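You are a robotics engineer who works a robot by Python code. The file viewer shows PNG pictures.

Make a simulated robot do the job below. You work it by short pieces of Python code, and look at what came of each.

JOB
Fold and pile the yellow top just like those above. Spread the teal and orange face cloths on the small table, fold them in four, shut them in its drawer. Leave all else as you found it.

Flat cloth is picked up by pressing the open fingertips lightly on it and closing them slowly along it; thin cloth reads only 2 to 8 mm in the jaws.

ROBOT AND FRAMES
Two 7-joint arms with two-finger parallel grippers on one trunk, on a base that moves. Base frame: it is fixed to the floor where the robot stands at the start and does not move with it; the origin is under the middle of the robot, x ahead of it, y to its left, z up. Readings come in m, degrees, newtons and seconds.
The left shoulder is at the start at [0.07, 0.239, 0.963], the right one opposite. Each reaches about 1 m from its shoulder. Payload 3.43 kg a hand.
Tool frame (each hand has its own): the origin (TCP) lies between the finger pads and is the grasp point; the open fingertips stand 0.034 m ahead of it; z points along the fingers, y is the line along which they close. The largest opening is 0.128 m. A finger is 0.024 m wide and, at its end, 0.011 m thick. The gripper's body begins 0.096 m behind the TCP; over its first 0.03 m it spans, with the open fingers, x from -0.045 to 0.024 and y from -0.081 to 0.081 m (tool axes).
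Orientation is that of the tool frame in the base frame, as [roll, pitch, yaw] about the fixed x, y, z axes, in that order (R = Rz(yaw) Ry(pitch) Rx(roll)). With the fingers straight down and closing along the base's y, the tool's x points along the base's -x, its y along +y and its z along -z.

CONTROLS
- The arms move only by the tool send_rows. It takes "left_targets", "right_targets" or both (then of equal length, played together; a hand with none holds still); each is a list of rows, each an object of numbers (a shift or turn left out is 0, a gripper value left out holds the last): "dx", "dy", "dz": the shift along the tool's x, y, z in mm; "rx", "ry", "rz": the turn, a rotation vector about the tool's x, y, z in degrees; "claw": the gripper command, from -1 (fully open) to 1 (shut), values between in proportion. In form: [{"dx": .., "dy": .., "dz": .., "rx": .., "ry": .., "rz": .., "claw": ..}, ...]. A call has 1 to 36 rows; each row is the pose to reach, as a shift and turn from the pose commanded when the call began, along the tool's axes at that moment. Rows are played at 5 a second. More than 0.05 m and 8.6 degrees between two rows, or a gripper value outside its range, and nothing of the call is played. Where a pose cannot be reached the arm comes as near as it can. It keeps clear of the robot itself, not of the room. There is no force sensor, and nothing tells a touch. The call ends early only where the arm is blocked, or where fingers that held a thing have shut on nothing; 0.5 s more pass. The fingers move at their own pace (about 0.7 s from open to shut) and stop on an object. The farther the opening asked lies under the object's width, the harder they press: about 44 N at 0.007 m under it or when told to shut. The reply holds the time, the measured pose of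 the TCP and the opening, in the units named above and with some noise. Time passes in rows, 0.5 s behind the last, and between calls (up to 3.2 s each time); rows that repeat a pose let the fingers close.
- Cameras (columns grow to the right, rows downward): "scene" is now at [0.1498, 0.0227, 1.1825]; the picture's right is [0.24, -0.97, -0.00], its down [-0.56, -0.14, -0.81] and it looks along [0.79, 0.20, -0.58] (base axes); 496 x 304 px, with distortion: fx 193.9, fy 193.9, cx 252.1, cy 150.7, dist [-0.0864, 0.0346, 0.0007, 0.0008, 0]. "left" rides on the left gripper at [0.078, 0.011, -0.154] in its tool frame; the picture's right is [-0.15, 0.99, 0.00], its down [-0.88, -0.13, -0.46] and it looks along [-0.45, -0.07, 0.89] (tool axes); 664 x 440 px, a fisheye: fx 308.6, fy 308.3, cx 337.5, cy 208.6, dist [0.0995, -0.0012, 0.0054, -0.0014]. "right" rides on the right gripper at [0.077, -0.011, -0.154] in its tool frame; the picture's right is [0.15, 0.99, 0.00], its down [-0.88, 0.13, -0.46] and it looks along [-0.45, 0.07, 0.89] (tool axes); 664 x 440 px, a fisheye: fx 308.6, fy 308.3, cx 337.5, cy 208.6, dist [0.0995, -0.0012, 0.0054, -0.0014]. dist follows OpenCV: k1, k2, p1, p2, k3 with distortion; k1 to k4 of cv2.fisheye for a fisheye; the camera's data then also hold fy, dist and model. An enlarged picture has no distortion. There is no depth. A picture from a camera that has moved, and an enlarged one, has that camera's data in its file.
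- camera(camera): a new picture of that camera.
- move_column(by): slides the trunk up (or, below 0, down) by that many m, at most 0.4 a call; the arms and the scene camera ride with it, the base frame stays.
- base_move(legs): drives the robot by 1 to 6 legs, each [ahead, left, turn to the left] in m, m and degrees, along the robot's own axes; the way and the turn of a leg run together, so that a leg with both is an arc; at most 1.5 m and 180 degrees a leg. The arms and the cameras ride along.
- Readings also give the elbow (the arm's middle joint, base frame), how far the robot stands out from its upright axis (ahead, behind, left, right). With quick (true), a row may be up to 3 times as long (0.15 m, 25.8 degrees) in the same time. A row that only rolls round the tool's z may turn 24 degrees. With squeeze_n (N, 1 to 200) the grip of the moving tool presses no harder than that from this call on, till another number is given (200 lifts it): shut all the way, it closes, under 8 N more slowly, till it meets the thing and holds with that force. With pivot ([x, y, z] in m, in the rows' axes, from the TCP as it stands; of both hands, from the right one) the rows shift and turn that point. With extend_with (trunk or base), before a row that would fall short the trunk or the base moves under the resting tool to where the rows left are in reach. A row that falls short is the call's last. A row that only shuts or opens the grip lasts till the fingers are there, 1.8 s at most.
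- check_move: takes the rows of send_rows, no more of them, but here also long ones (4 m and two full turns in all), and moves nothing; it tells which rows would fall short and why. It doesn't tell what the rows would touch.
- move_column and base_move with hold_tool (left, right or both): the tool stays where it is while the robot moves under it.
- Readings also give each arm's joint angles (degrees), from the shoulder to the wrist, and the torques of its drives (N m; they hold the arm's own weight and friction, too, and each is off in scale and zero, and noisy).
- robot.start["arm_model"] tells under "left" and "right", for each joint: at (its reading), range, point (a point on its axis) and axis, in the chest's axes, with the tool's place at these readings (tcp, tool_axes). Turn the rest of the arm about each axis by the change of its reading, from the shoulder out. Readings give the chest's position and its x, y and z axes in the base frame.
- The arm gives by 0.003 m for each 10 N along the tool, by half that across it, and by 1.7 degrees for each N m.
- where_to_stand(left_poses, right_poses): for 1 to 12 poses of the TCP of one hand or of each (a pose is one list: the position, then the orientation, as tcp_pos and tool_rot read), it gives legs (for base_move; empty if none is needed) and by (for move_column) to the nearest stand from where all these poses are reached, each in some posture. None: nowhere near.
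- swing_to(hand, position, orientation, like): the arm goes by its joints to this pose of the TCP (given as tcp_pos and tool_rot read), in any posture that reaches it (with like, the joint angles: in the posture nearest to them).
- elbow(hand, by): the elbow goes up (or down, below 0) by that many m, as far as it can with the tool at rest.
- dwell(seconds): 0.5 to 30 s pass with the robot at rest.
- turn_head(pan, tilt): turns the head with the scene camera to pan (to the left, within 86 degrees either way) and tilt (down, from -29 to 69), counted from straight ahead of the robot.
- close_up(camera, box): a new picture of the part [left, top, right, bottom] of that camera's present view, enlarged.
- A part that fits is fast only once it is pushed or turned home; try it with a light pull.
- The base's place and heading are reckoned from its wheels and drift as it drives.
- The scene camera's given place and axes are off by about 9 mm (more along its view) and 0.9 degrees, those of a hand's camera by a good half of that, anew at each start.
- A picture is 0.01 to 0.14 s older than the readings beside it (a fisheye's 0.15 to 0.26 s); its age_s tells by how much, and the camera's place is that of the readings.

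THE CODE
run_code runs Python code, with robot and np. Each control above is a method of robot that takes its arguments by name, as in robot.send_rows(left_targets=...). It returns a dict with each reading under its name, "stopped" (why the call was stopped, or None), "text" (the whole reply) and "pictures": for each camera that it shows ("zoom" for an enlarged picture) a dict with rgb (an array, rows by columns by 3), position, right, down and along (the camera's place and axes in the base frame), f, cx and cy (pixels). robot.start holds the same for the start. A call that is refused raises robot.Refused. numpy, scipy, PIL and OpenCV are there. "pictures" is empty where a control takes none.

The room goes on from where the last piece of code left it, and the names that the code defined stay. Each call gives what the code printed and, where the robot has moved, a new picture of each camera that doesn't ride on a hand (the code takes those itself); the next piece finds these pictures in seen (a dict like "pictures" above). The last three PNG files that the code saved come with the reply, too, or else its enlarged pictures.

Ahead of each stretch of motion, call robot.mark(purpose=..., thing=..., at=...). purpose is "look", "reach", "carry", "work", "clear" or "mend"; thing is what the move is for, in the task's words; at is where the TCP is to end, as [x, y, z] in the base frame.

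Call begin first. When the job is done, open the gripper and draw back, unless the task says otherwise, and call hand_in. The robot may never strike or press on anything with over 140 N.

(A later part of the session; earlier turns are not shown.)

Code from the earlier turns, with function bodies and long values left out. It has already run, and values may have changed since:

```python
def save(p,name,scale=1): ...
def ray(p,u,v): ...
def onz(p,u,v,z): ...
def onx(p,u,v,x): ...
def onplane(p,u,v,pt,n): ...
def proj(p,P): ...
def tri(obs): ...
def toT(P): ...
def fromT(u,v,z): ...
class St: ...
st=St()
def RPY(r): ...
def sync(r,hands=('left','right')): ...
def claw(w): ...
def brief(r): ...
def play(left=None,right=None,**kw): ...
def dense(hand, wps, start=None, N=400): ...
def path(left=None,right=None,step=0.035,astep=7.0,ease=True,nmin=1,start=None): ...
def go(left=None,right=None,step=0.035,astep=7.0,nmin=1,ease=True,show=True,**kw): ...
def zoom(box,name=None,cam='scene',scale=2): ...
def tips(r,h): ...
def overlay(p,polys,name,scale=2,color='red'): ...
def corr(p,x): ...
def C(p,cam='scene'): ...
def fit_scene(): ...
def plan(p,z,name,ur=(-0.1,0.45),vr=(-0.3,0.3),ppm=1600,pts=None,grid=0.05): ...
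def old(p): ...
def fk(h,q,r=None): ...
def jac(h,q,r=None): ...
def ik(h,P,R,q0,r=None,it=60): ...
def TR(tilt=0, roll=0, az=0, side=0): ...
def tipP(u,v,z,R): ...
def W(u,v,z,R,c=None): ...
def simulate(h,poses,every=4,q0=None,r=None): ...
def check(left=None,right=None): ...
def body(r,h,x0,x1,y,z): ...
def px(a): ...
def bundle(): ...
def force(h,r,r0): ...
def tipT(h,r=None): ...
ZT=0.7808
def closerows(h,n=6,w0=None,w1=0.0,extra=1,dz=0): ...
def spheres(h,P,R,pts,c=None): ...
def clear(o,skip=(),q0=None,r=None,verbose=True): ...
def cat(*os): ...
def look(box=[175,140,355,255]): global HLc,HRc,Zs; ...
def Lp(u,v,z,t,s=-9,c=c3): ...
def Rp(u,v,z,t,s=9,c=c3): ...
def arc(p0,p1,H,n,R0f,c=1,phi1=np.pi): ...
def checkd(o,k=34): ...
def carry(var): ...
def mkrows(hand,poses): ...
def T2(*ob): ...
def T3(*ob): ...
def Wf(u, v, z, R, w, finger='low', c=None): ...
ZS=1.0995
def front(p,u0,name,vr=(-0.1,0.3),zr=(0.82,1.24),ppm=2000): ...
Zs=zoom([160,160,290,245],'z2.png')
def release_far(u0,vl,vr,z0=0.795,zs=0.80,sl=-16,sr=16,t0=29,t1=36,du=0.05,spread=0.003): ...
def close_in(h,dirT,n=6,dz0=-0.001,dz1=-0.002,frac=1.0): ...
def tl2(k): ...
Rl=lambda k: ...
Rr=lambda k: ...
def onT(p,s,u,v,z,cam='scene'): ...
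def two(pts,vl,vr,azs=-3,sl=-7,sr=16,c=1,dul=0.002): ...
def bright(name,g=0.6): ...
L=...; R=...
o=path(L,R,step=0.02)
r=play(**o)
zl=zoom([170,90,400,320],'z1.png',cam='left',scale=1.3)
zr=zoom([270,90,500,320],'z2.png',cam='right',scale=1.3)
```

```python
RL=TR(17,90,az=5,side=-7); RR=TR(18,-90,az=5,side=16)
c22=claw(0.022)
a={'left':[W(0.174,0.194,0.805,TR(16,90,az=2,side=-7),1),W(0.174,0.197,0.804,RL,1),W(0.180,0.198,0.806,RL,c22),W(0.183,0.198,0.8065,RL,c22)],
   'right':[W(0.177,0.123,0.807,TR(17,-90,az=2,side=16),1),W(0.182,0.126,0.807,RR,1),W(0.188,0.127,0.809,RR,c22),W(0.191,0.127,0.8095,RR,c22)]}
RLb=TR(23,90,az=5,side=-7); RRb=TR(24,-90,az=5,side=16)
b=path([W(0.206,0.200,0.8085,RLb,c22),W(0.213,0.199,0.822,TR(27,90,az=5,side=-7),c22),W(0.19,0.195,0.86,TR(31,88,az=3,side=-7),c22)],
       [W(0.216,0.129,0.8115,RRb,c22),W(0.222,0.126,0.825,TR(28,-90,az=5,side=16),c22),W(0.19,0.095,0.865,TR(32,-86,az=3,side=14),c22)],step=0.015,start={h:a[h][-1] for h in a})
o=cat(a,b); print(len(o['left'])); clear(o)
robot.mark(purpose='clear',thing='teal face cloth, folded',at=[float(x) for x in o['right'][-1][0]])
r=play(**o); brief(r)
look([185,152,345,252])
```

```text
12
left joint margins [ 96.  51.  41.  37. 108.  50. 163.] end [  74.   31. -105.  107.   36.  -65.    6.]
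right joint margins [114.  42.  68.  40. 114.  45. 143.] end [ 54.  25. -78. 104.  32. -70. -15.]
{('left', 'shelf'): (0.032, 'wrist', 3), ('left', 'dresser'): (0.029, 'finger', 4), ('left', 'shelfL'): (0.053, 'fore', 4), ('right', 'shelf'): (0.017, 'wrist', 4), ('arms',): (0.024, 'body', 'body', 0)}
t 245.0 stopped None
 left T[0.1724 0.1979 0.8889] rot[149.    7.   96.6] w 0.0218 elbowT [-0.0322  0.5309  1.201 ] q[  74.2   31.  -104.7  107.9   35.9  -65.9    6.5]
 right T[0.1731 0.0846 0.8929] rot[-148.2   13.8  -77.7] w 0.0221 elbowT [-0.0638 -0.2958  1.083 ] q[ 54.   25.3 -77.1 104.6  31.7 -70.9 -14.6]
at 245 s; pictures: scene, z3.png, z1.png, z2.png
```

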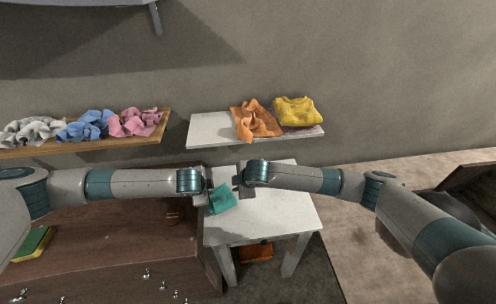

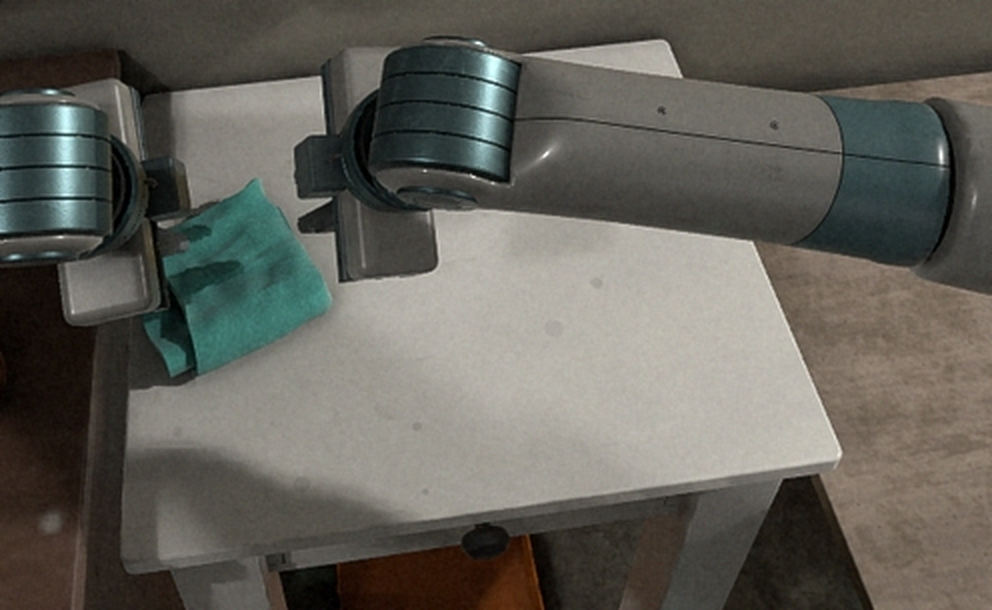

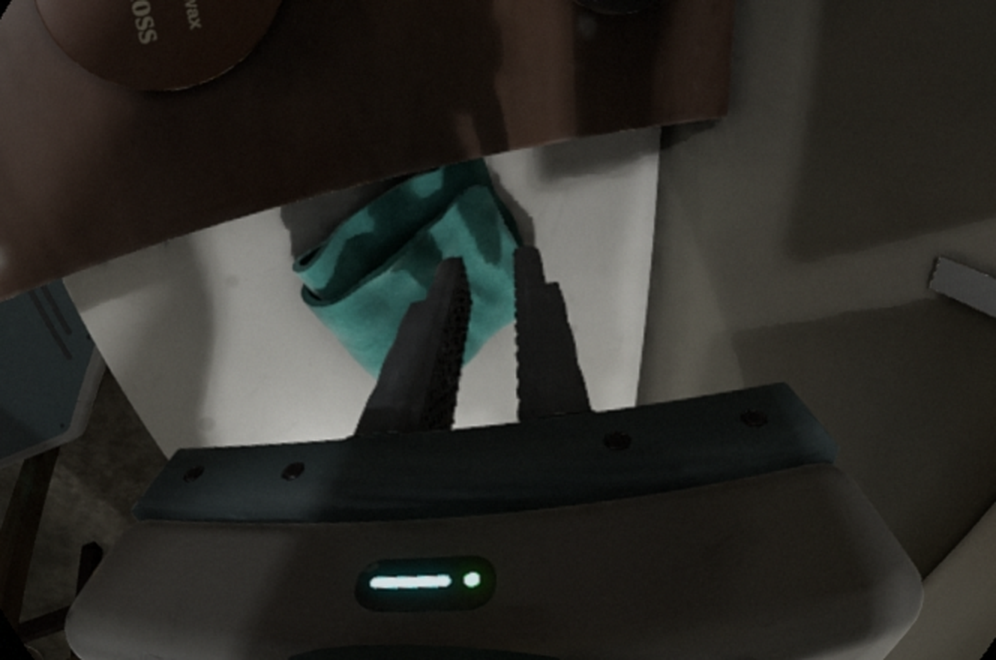

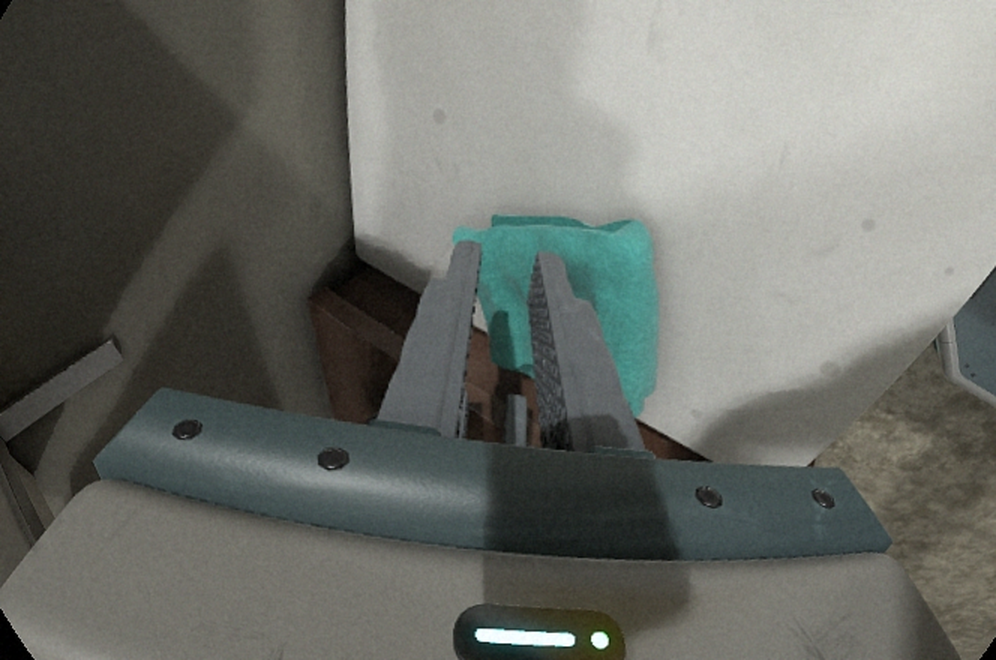

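```python
plan(C(Zs),ZT+0.012,'p1.png',ur=(0.06,0.30),vr=(0.04,0.28),ppm=3500);
zl=zoom([185,85,375,275],'p2.png',cam='left',scale=1.3); bright('p2.png')
zr=zoom([280,120,460,300],'p3.png',cam='right',scale=1.3)
```

```text
at 245 s; pictures: p1.png, p2.png, p3.png
```

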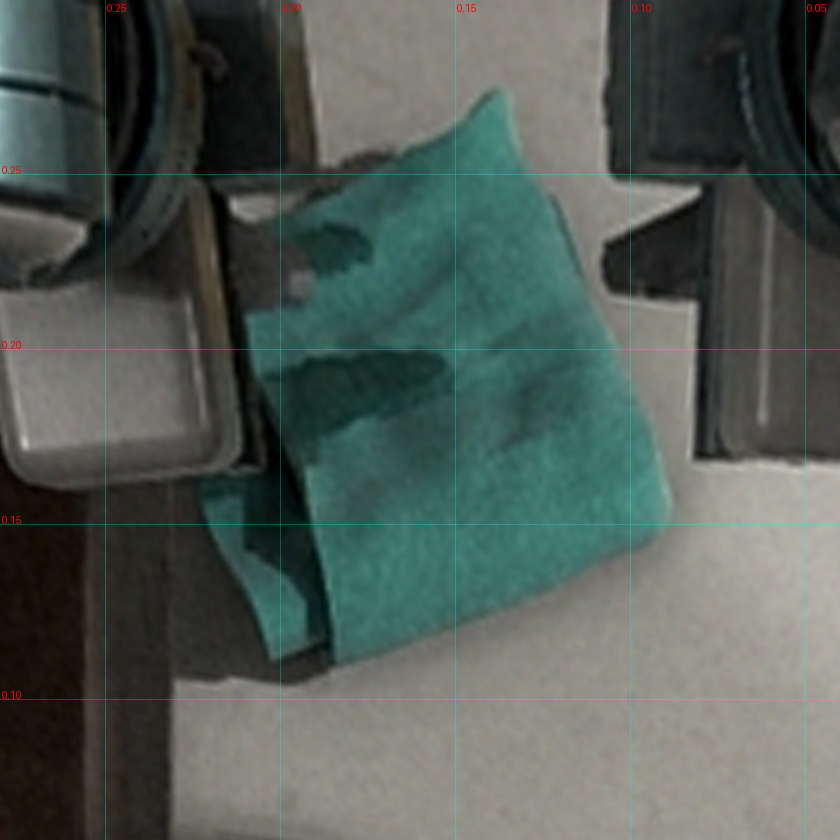

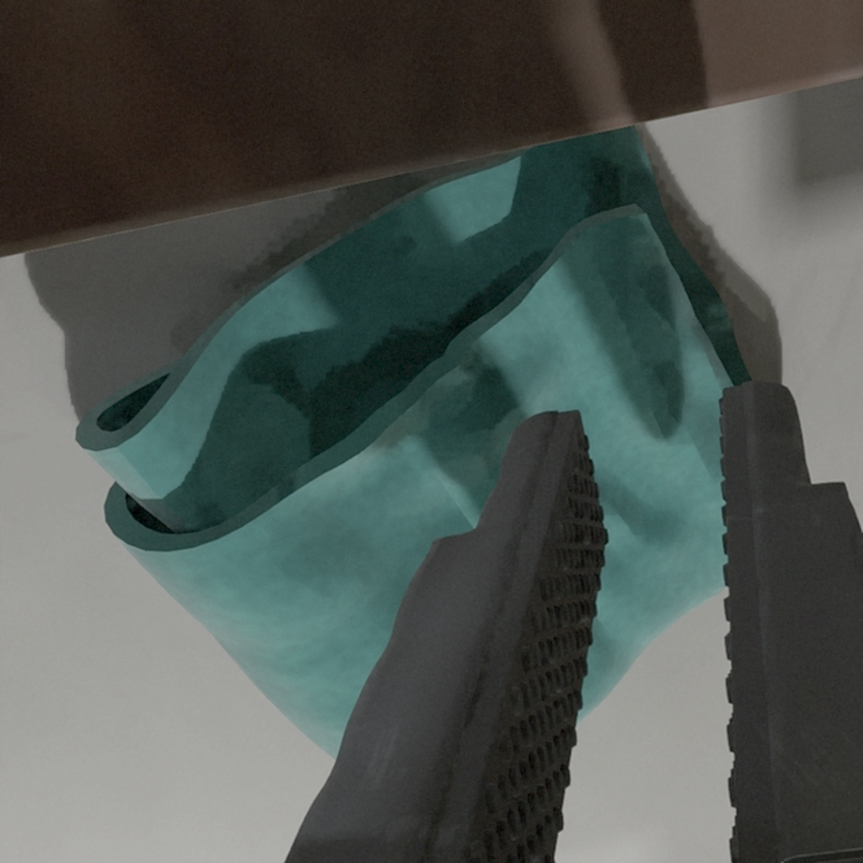

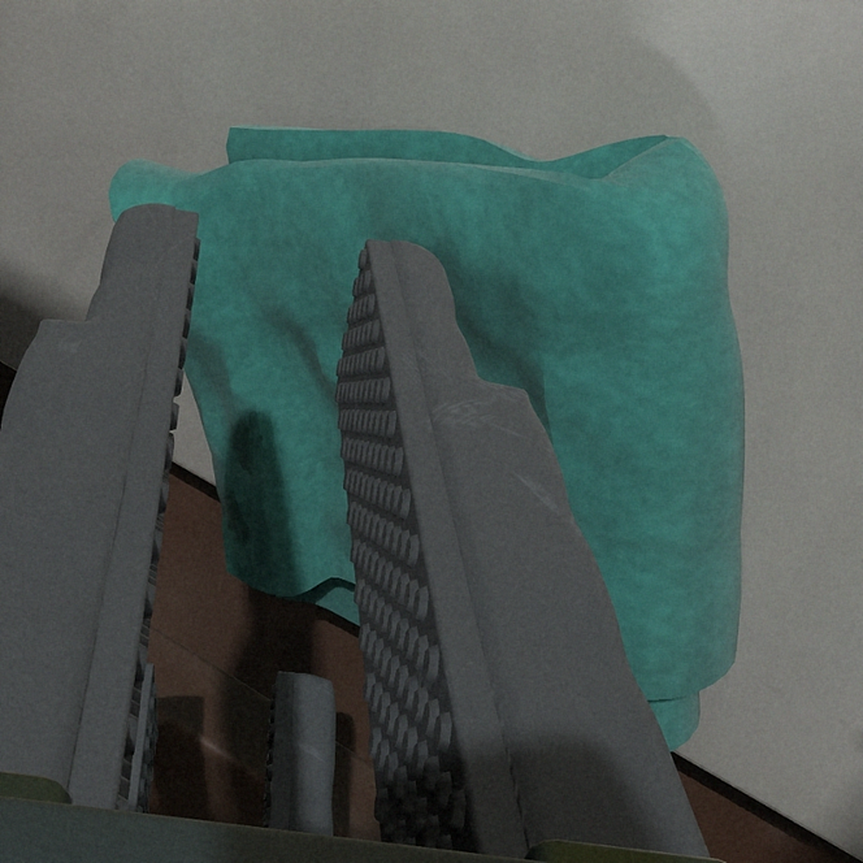

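```python
ZL=C(zl,'left');ZR=C(zr,'right');ZSc=C(Zs)
print('top outer left corner',T3((ZL,1.3,640,207),(ZR,1.3,228,570)))
print('top right corner',T3((ZSc,2,256,179),(ZR,1.3,112,200)))
print('bottom right corner',onT(zr,1.3,230,130,0.787,'right'),T3((ZSc,2,283,212),(ZR,1.3,230,130)))
print('fold outer left',T3((ZL,1.3,108,505),(ZSc,2,198,374)),'fold inner left',T3((ZL,1.3,78,437),(ZSc,2,168,376)))
print('fold right',T3((ZR,1.3,705,160),(ZSc,2,330,303)))
print('inner far left (cut by dresser)',onT(zl,1.3,635,127,0.795,'left'),onT(zl,1.3,520,157,0.795,'left'))
plan(ZL,ZT+0.014,'p1.png',ur=(0.06,0.30),vr=(0.04,0.28),ppm=3500);bright('p1.png')
plan(C(HRc,'right'),ZT+0.014,'p2.png',ur=(0.06,0.30),vr=(0.04,0.28),ppm=3500);
```

```text
top outer left corner (array([0.2177, 0.2204, 0.8093]), [0.0005, 0.0005])
top right corner (array([0.26  , 0.1362, 0.8083]), [0.0007, 0.0007])
bottom right corner [0.2457 0.1225 0.787 ] (array([0.2412, 0.1186, 0.7913]), [0.0017, 0.0017])
fold outer left (array([0.1118, 0.1842, 0.7905]), [0.0001, 0.0001]) fold inner left (array([0.1099, 0.2025, 0.7984]), [0.0012, 0.0012])
fold right (array([0.1533, 0.0884, 0.7889]), [0.0016, 0.0016])
inner far left (cut by dresser) [0.2253 0.2315 0.795 ] [0.2002 0.2306 0.795 ]
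at 245 s; pictures: p1.png, p2.png
```

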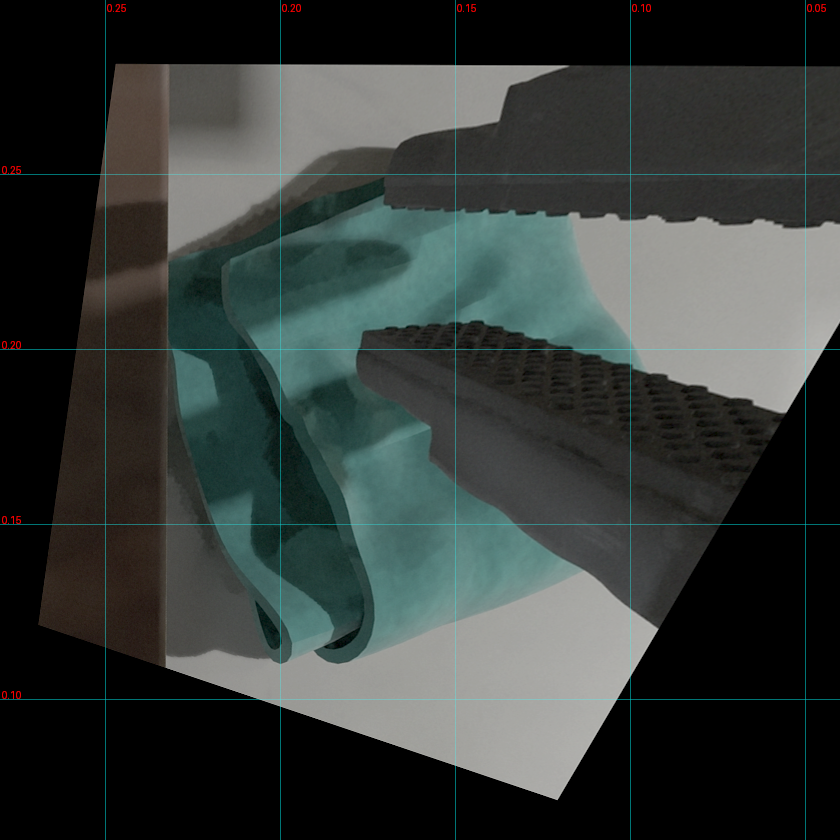

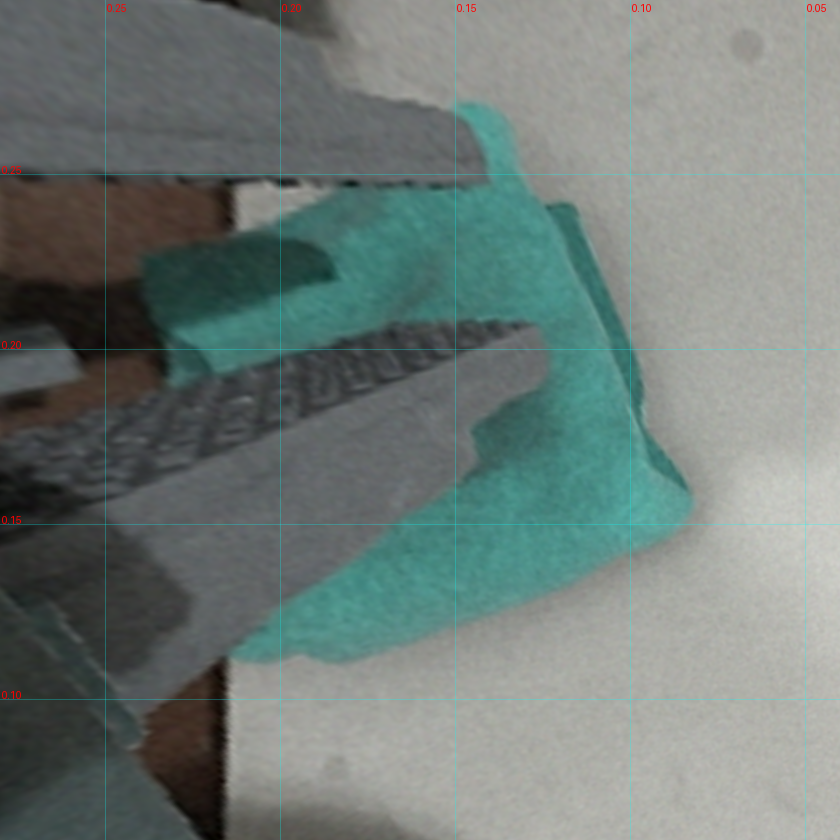

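```python
Zo=zoom([215,88,335,152],'p1.png',scale=2)
Zo2=zoom([225,100,290,150],'p2.png',scale=2)
plan(C(Zo),ZS+0.008,'p3.png',ur=(0.14,0.42),vr=(-0.26,0.14),ppm=2400);
```

```text
at 245 s; pictures: p1.png, p2.png, p3.png
```

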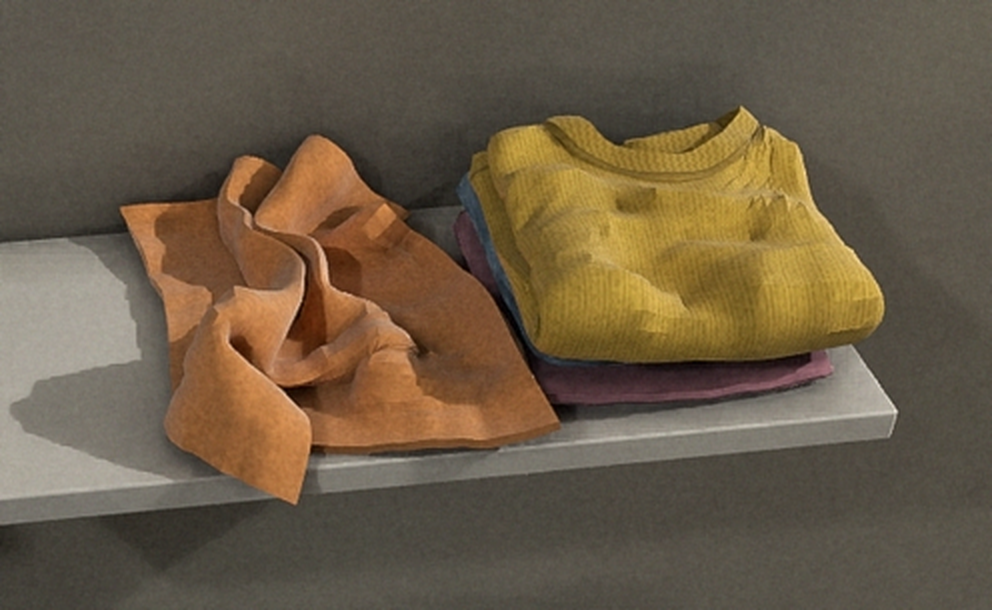

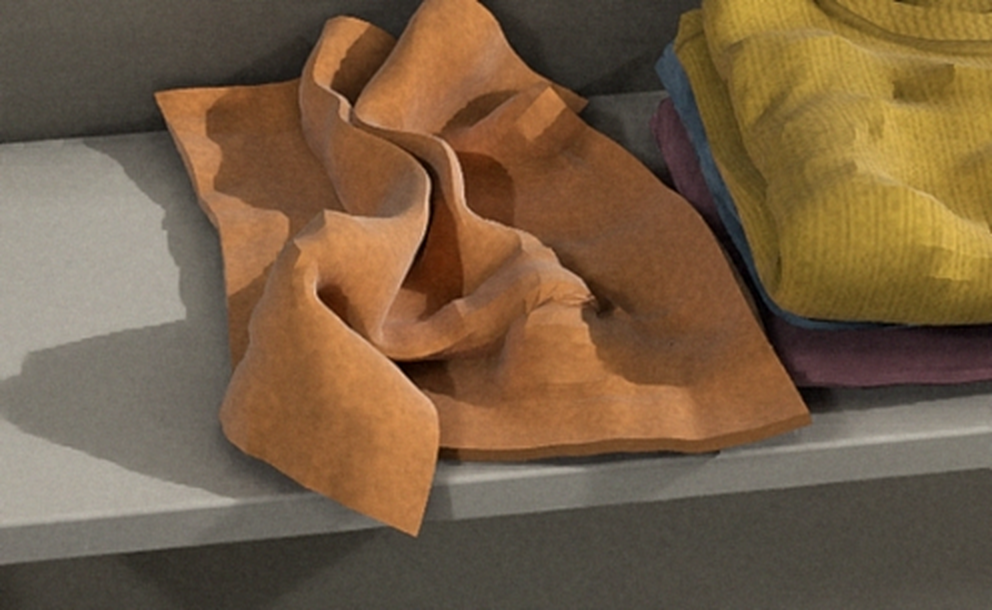

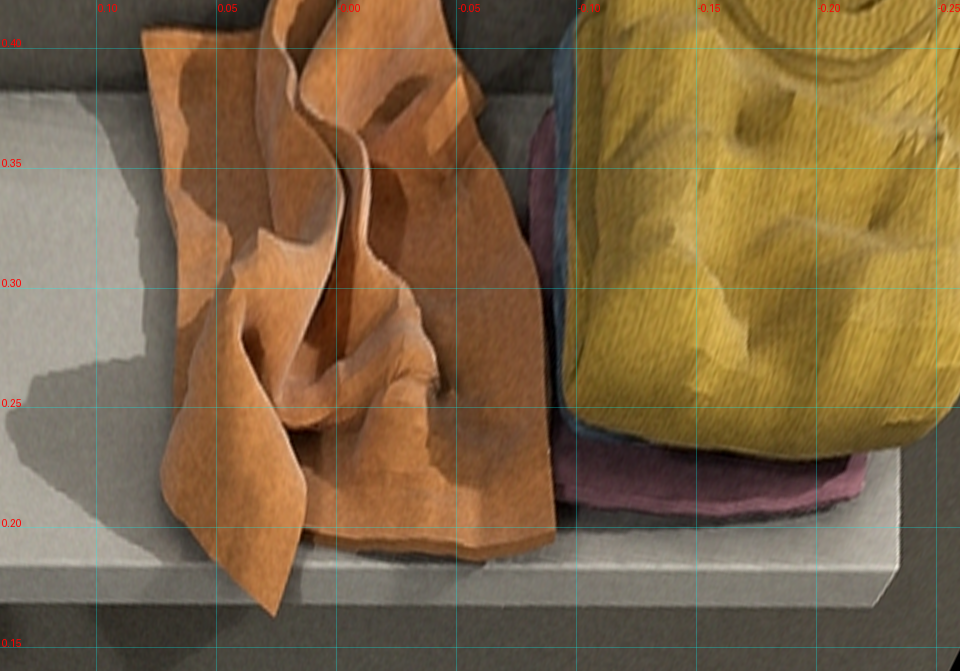

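```python
c50=claw(0.05)
RLp=TR(48,90,az=6); RRp=TR(45,-90,az=28)
L=[W(0.13,0.15,0.92,TR(33,90,az=3,side=-5),c22),W(0.115,0.07,1.03,TR(40,90,az=5,side=-2),c50),W(0.140,0.026,1.112,RLp,c50)]
R=[W(0.13,0.02,0.925,TR(33,-88,az=10,side=9),c22),W(0.115,-0.07,1.035,TR(38,-90,az=20,side=4),c50),W(0.148,-0.100,1.130,RRp,c50)]
o=path(L,R,step=0.038); print(len(o['left'])); clear(o); checkd(o)
```

```text
11
left joint margins [ 79.  26.  42.  22. 118.   8. 149.] end [  91.    3.  -94.  115.   46. -107.   22.]
right joint margins [ 96.  51.  69.   8. 107.  38. 129.] end [ 74.  59. -69. 133.  57. -69. -43.]
{('left', 'shelf'): (0.043, 'body', 0), ('right', 'shelf'): (0.039, 'body', 0), ('arms',): (0.053, 'body', 'body', 0)}
every row is in reach
at 245 s; pictures: scene
```

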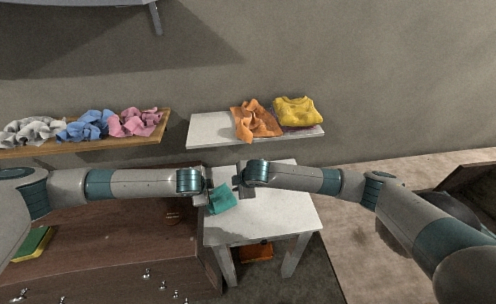

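```python
robot.mark(purpose='reach',thing='orange face cloth, front corners',at=[float(x) for x in o['right'][-1][0]])
r=play(**o); brief(r)
look([215,88,335,152])
```

```text
t 248.8 stopped None
 left T[0.1148 0.0233 1.1345] rot[132.    0.3 101.2] w 0.0507 elbowT [0.0297 0.3261 1.361 ] q[  97.3    2.8  -99.8  116.2   49.9 -101.8   28. ]
 right T[ 0.1266 -0.1116  1.1536] rot[-134.8    0.1  -56.7] w 0.0501 elbowT [-0.1522 -0.4953  1.259 ] q[ 74.8  59.3 -69.1 133.7  56.8 -69.2 -41.4]
at 249 s; pictures: scene, z3.png, z1.png, z2.png
```

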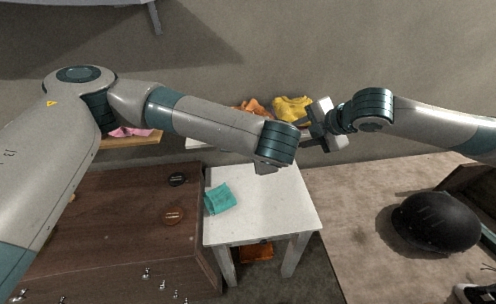

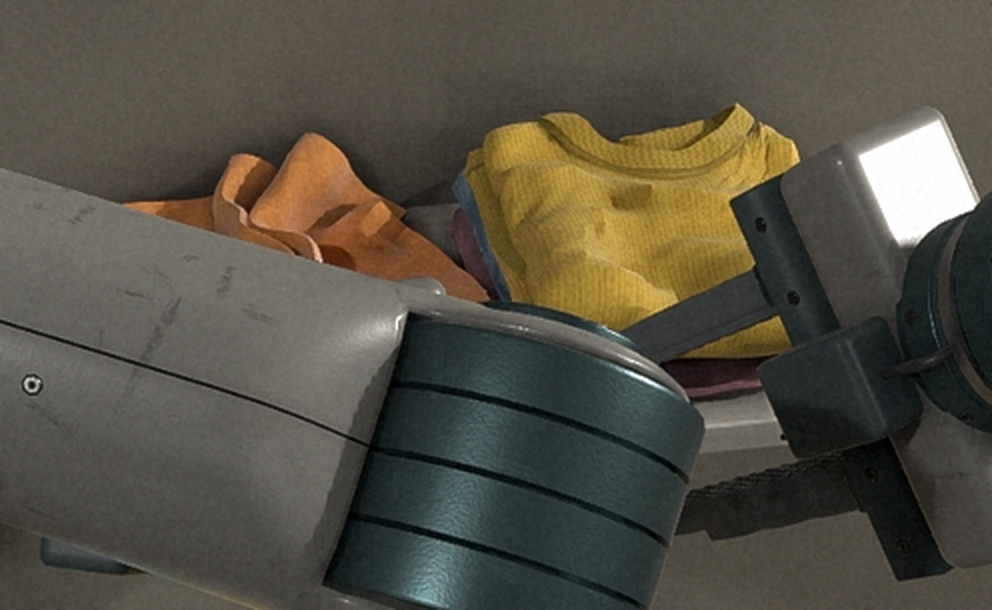

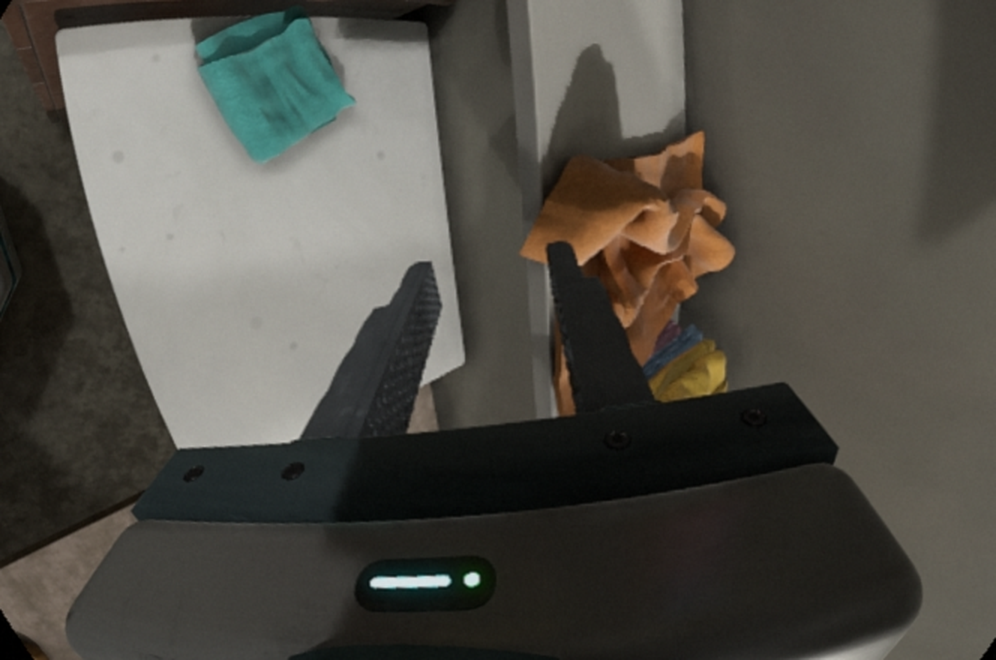

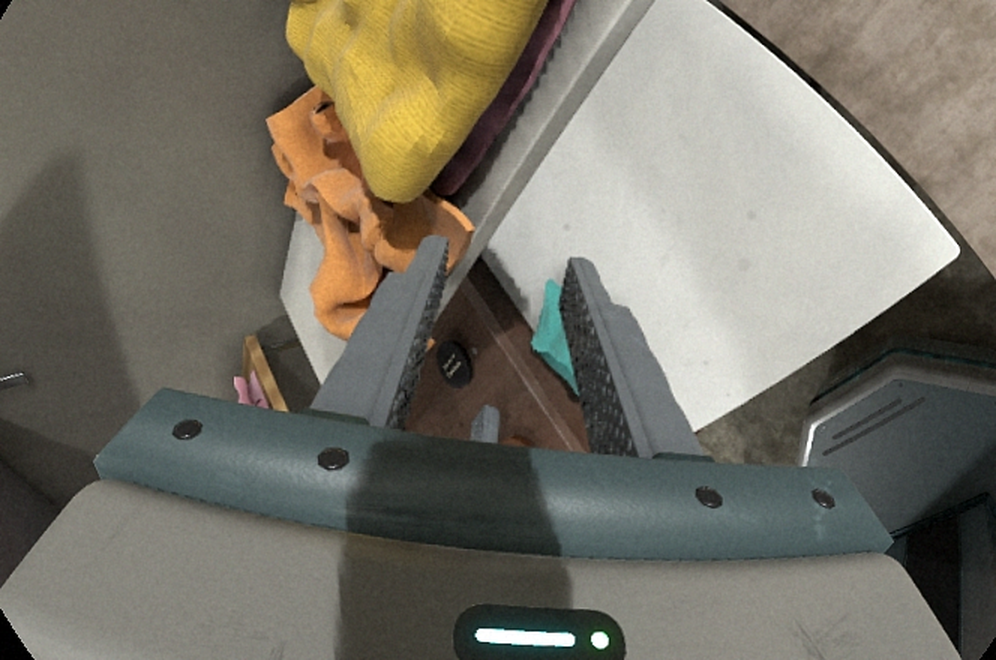

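```python
zl=zoom([330,85,470,225],'p1.png',cam='left',scale=1.3); bright('p1.png',0.7)
zr=zoom([225,105,365,245],'p2.png',cam='right',scale=1.3)
zt=zoom([110,0,250,120],'p3.png',cam='left',scale=1.2)
```

```text
at 249 s; pictures: p1.png, p2.png, p3.png
```

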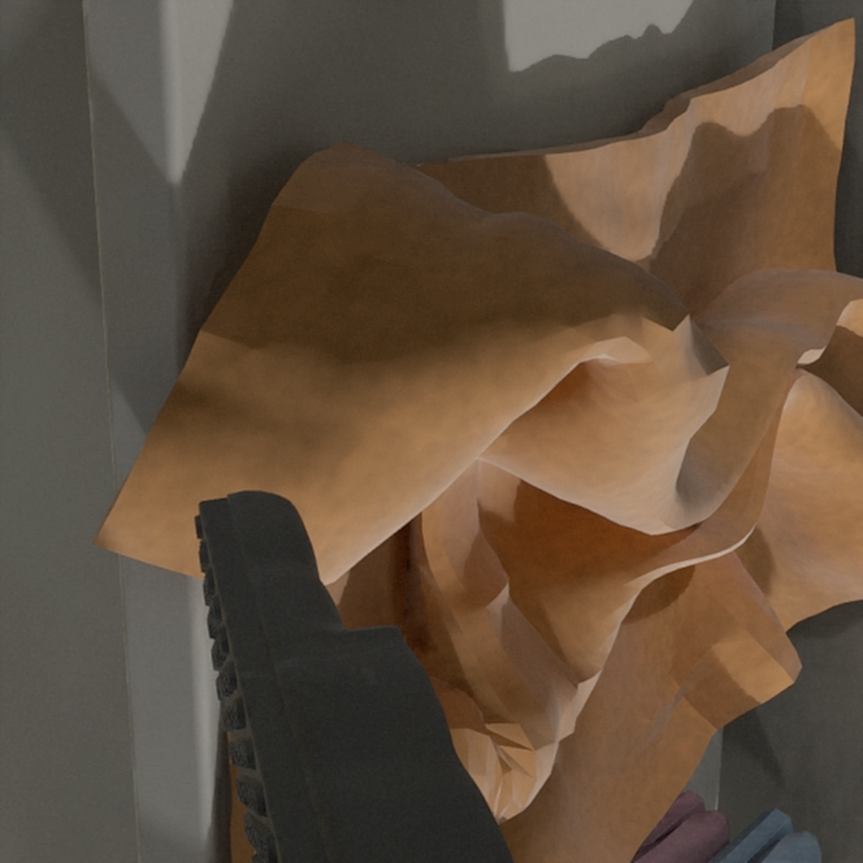

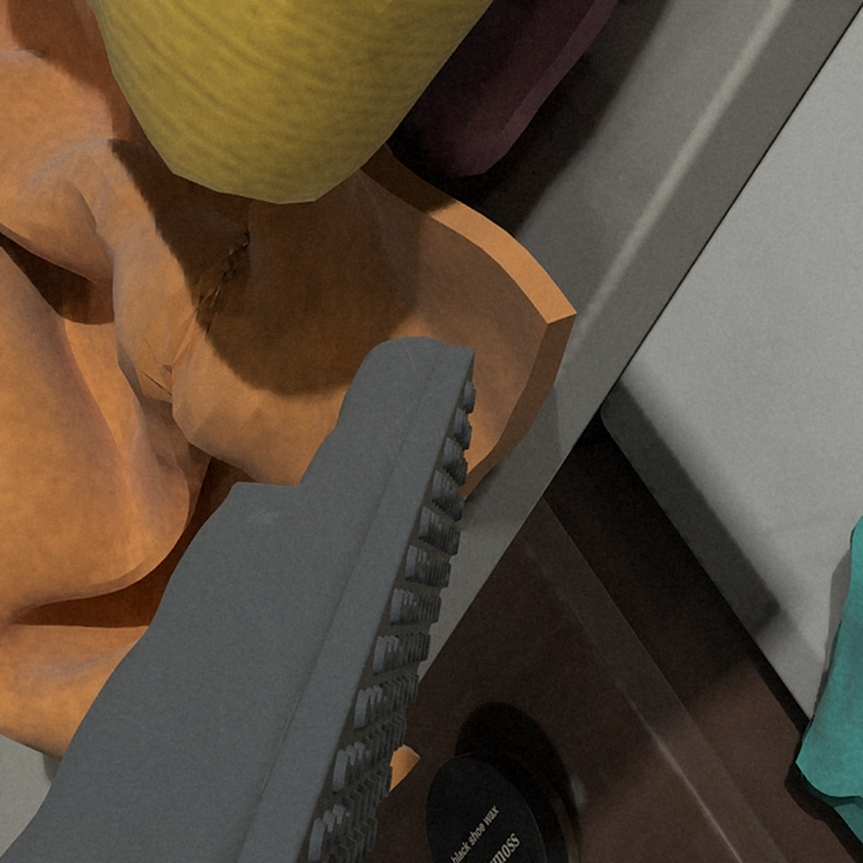

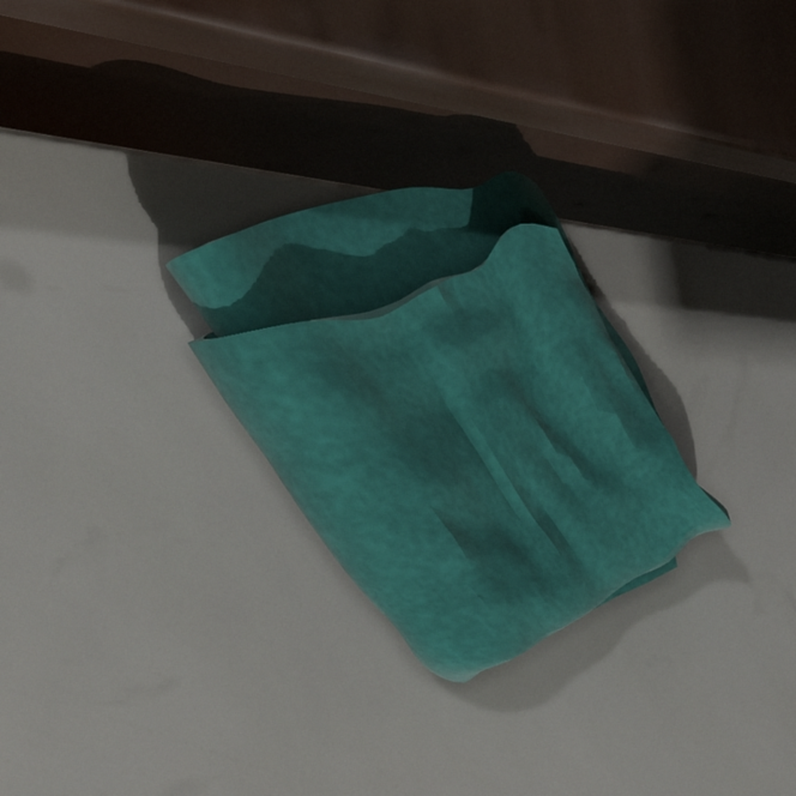

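```python
ZL=C(zl,'left');ZR=C(zr,'right');Z2=C(Zo2)
print('FL',T3((ZL,1.3,95,543),(Z2,2,416,537)),T3((ZL,1.3,95,543),(ZR,1.3,412,752)),T3((ZL,1.3,95,543),(ZR,1.3,412,752),(Z2,2,416,537)))
print('FR top',T3((ZR,1.3,547,323),(Z2,2,810,413)),'FR bottom',T3((ZR,1.3,576,315),(Z2,2,810,423)))
print('flap left bend',T3((ZL,1.3,335,145),(Z2,2,221,415)),T3((ZL,1.3,200,330),(Z2,2,320,490)))
print('flap right edge',T3((ZL,1.3,325,585),(Z2,2,438,415)),T3((ZL,1.3,480,457),(Z2,2,378,343)))
print('front edge under the flap',onT(Zo2,2,440,462,1.1),onT(Zo2,2,700,452,1.1),onT(zl,1.3,232,770,1.1,'left'))
print('shelf edge L cam',onT(zl,1.3,175,180,1.098,'left'),onT(zl,1.3,203,750,1.098,'left'),'R cam',onT(zr,1.3,600,285,1.098,'right'),onT(zr,1.3,765,20,1.098,'right'))
print('shelf lower edge L cam',onT(zl,1.3,95,180,1.079,'left'),'R cam',onT(zr,1.3,700,255,1.079,'right'))
print('purple corner',onT(zr,1.3,470,175,1.108,'right'))
```

```text
FL (array([0.1807, 0.0231, 1.0922]), [0.0004, 0.0004]) (array([0.1819, 0.0229, 1.0921]), [0.0004, 0.0004]) (array([0.1818, 0.023 , 1.0917]), [0.0002, 0.0008, 0.0008])
FR top (array([ 0.184 , -0.087 ,  1.1188]), [0.0001, 0.0001]) FR bottom (array([ 0.1843, -0.0876,  1.1146]), [0.0005, 0.0005])
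flap left bend (array([0.2359, 0.0718, 1.0976]), [0.0006, 0.0006]) (array([0.2149, 0.0466, 1.0851]), [0.001, 0.001])
flap right edge (array([0.205 , 0.0133, 1.1148]), [0.0003, 0.0003]) (array([0.2262, 0.0279, 1.1267]), [0.0013, 0.0013])
front edge under the flap [0.2021 0.0132 1.1   ] [ 0.1951 -0.06    1.1   ] [ 0.2007 -0.0177  1.1   ]
shelf edge L cam [0.1962 0.0707 1.098 ] [ 0.1963 -0.0132  1.098 ] R cam [ 0.1948 -0.0802  1.098 ] [ 0.1938 -0.1259  1.098 ]
shelf lower edge L cam [0.2014 0.0703 1.079 ] R cam [ 0.196  -0.0827  1.079 ]
purple corner [ 0.2157 -0.0815  1.108 ]
at 249 s; pictures: none, as the robot has not moved
```

```python
for tl,az in [(60,0),(65,0),(65,-8),(70,-8)]:
    RL=TR(tl,90,az=az); RR=TR(46,-90,az=29)
    L=[Wf(0.165,0.028,1.080,RL,0.04),Wf(0.1895,0.028,1.085,RL,0.04)]
    R=[Wf(0.168,-0.091,1.102,RR,0.026),Wf(0.1905,-0.079,1.103,RR,0.024)]
    o=path(L,R,step=0.016); print(tl,az,len(o['left'])); clear(o,skip=('shelf',))
checkd(o)
```

```text
60 0 6
left joint margins [ 73.  26.  38.  27. 117.  14. 143.] end [  97.    4. -109.  114.   33.  -95.   26.]
right joint margins [ 96.  76.  76.  12. 108.  47. 127.] end [ 73.  53. -71. 125.  54. -66. -45.]
{}
65 0 6
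left joint margins [ 73.  25.  34.  26. 118.  14. 141.] end [  97.    3. -113.  115.   28.  -97.   30.]
right joint margins [ 96.  76.  76.  12. 108.  47. 127.] end [ 73.  53. -71. 125.  54. -66. -45.]
{}
65 -8 7
left joint margins [ 73.  26.  33.  22. 118.  14. 144.] end [  97.    7. -113.  118.   23.  -90.   26.]
right joint margins [ 96.  76.  76.  11. 108.  47. 127.] end [ 73.  53. -71. 125.  54. -66. -45.]
{}
70 -8 7
left joint margins [ 73.  26.  30.  22. 118.  14. 141.] end [  97.    6. -117.  119.   17.  -94.   30.]
right joint margins [ 96.  76.  76.  11. 108.  47. 127.] end [ 73.  53. -71. 125.  54. -66. -45.]
{}
every row is in reach
at 249 s; pictures: scene
```

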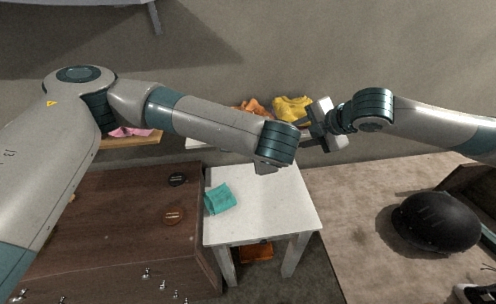

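```python
RL=TR(66,90,az=-2); RR=TR(46,-90,az=29)
L=[Wf(0.165,0.028,1.080,TR(62,90,az=0),0.044),Wf(0.1895,0.028,1.0845,RL,0.042)]
R=[Wf(0.168,-0.091,1.102,RR,0.028),Wf(0.1905,-0.079,1.103,RR,0.024)]
o=path(L,R,step=0.016); clear(o,skip=('shelf',))
r0=st.last
robot.mark(purpose='reach',thing='orange face cloth, front corners',at=[float(x) for x in o['right'][-1][0]])
r=play(**o); brief(r)
for h in o: print(h,tipT(h),force(h,r,r0))
zl=zoom([260,105,430,275],'p1.png',cam='left',scale=1.3); bright('p1.png',0.7)
zr=zoom([255,90,425,260],'p2.png',cam='right',scale=1.3)
```

```text
left joint margins [ 73.  26.  34.  27. 118.  14. 142.] end [  97.    4. -113.  116.   26.  -97.   29.]
right joint margins [ 96.  76.  76.  12. 108.  47. 127.] end [ 73.  53. -71. 125.  54. -66. -45.]
{}
t 250.6 stopped None
 left T[0.1663 0.0282 1.1175] rot[114.    0.1  93.5] w 0.0428 elbowT [0.0308 0.3381 1.346 ] q[  96.2    4.1 -112.5  116.5   25.3  -97.5   28.9]
 right T[ 0.1749 -0.0876  1.1354] rot[-134.3   -0.3  -55.7] w 0.0235 elbowT [-0.1194 -0.4673  1.243 ] q[ 73.5  53.3 -70.5 125.4  54.  -66.7 -44.9]
left [0.1973 0.0271 1.1037] [-0.7248  0.6284  0.3829]
right [ 0.1963 -0.076   1.1117] [-2.6586 -1.4754 -1.588 ]
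at 251 s; pictures: scene, p1.png, p2.png
```

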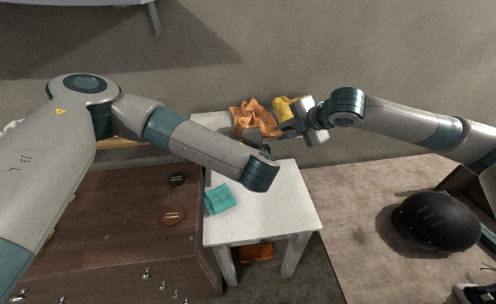

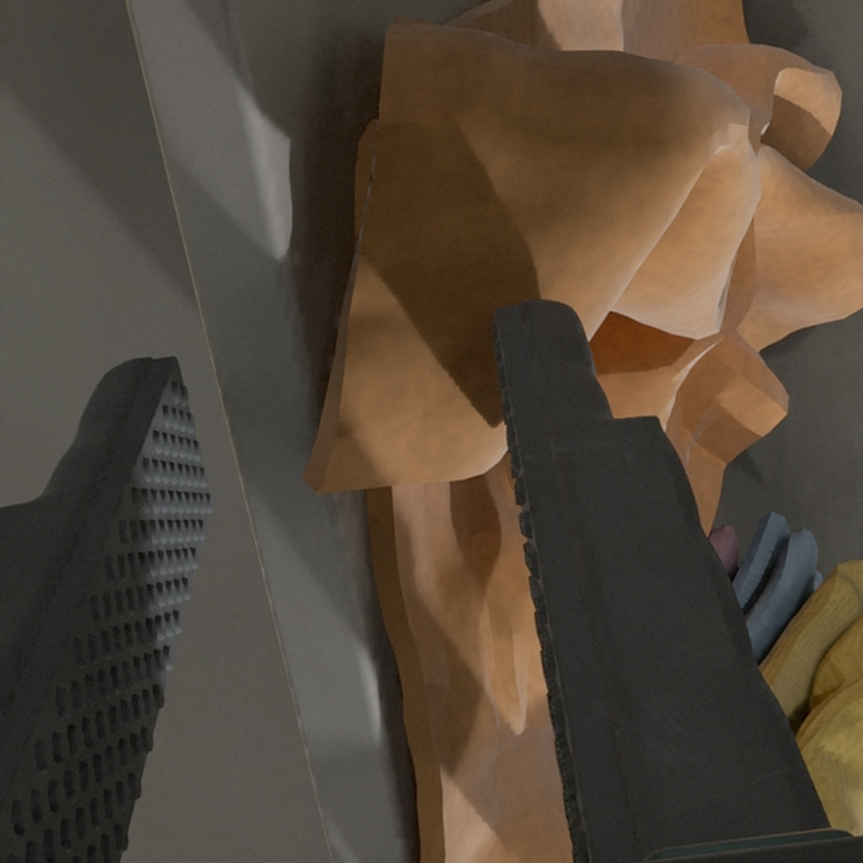

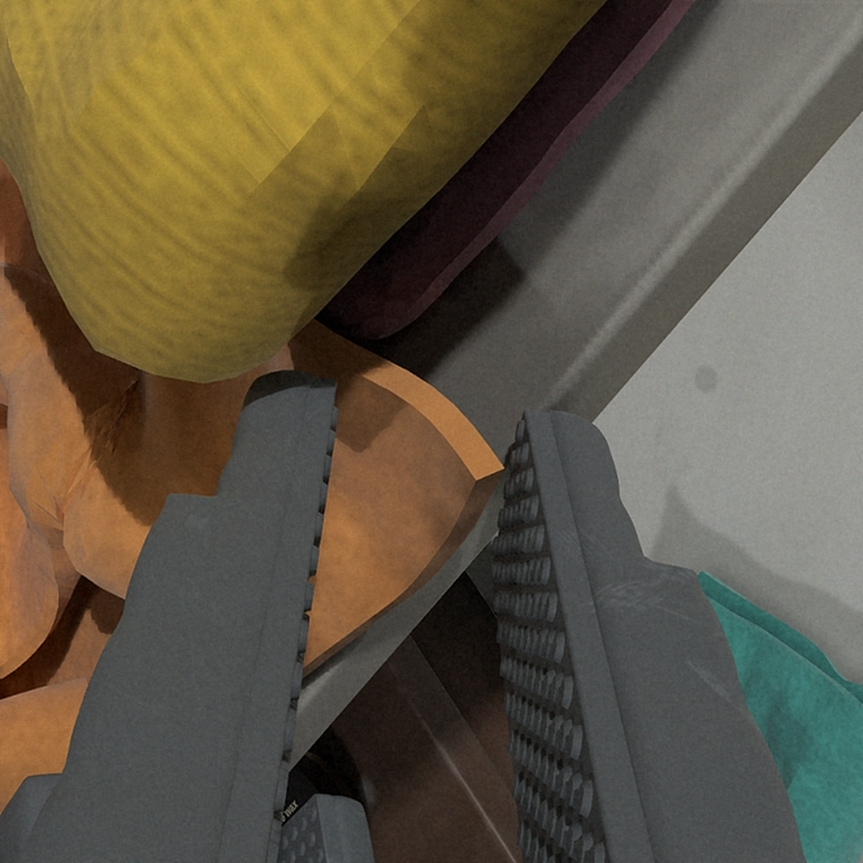

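```python
ZL2=C(zl,'left');ZR2=C(zr,'right')
def pr(p,s,*T): return (proj(p,np.array([fromT(*t) for t in T]))*s).round(0)
print('FL pred',pr(ZL2,1.3,(0.1815,0.023,1.092)),'FR pred',pr(ZR2,1.3,(0.184,-0.087,1.1188)))
for h,p in (('left',ZL2),('right',ZR2)):
    R=RPY(st.last[h+'_tool_rot']);P=np.array(st.last[h+'_tcp_pos']);w=st.last[h+'_gripper_width']
    print(h,[(proj(p,np.array([P+R.apply([x,y*w/2,0.034])]))*1.3).round(0).tolist() for y in(-1,1) for x in (0.012,-0.012)])
print('FL tri old/new',T3((ZL,1.3,95,543),(ZL2,1.3,315,490)),'FR',T3((ZR,1.3,547,323),(ZR2,1.3,476,480)))
Zo3=zoom([240,110,305,155],'p3.png',scale=2)
```

```text
FL pred [[223. 490.]] FR pred [[465. 507.]]
left [[[174.0, 356.0]], [[210.0, 512.0]], [[485.0, 311.0]], [[505.0, 471.0]]]
right [[[337.0, 380.0]], [[314.0, 545.0]], [[515.0, 406.0]], [[482.0, 569.0]]]
FL tri old/new (array([0.1541, 0.0363, 1.1205]), [0.0035, 0.0035]) FR (array([ 0.1882, -0.0835,  1.1125]), [0.0017, 0.0017])
at 251 s; pictures: p3.png
```

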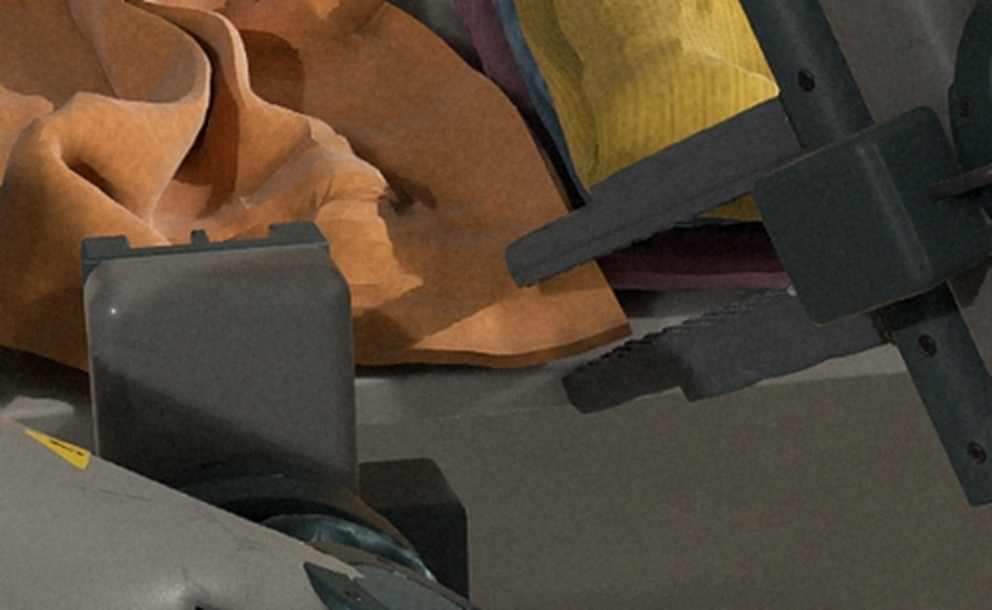

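```python
o_,d_=ray(ZL2,315/1.3,490/1.3)
for s in np.arange(0.185,0.225,0.005): print(toT(o_+d_*s).round(4))
HRc=robot.camera(camera='right')['pictures']['right']; save(HRc,'p1.png',1.5)
zr3=zoom([290,225,350,285],'p2.png',cam='right',scale=2)
zl3=zoom([290,150,380,240],'p3.png',cam='left',scale=1.5); bright('p3.png',0.6)
print(pr(C(HRc,'right'),1.5,(0.1815,0.023,1.092),(0.19,0.023,1.1)))
```

```text
[0.1721 0.0294 1.1123]
[0.1759 0.0272 1.11  ]
[0.1797 0.025  1.1076]
[0.1835 0.0228 1.1052]
[0.1873 0.0206 1.1029]
[0.1911 0.0184 1.1005]
[0.1949 0.0161 1.0981]
[0.1987 0.0139 1.0958]
[0.2025 0.0117 1.0934]
[[463. 390.]
 [445. 383.]]
at 251 s; pictures: p1.png, p2.png, p3.png
```

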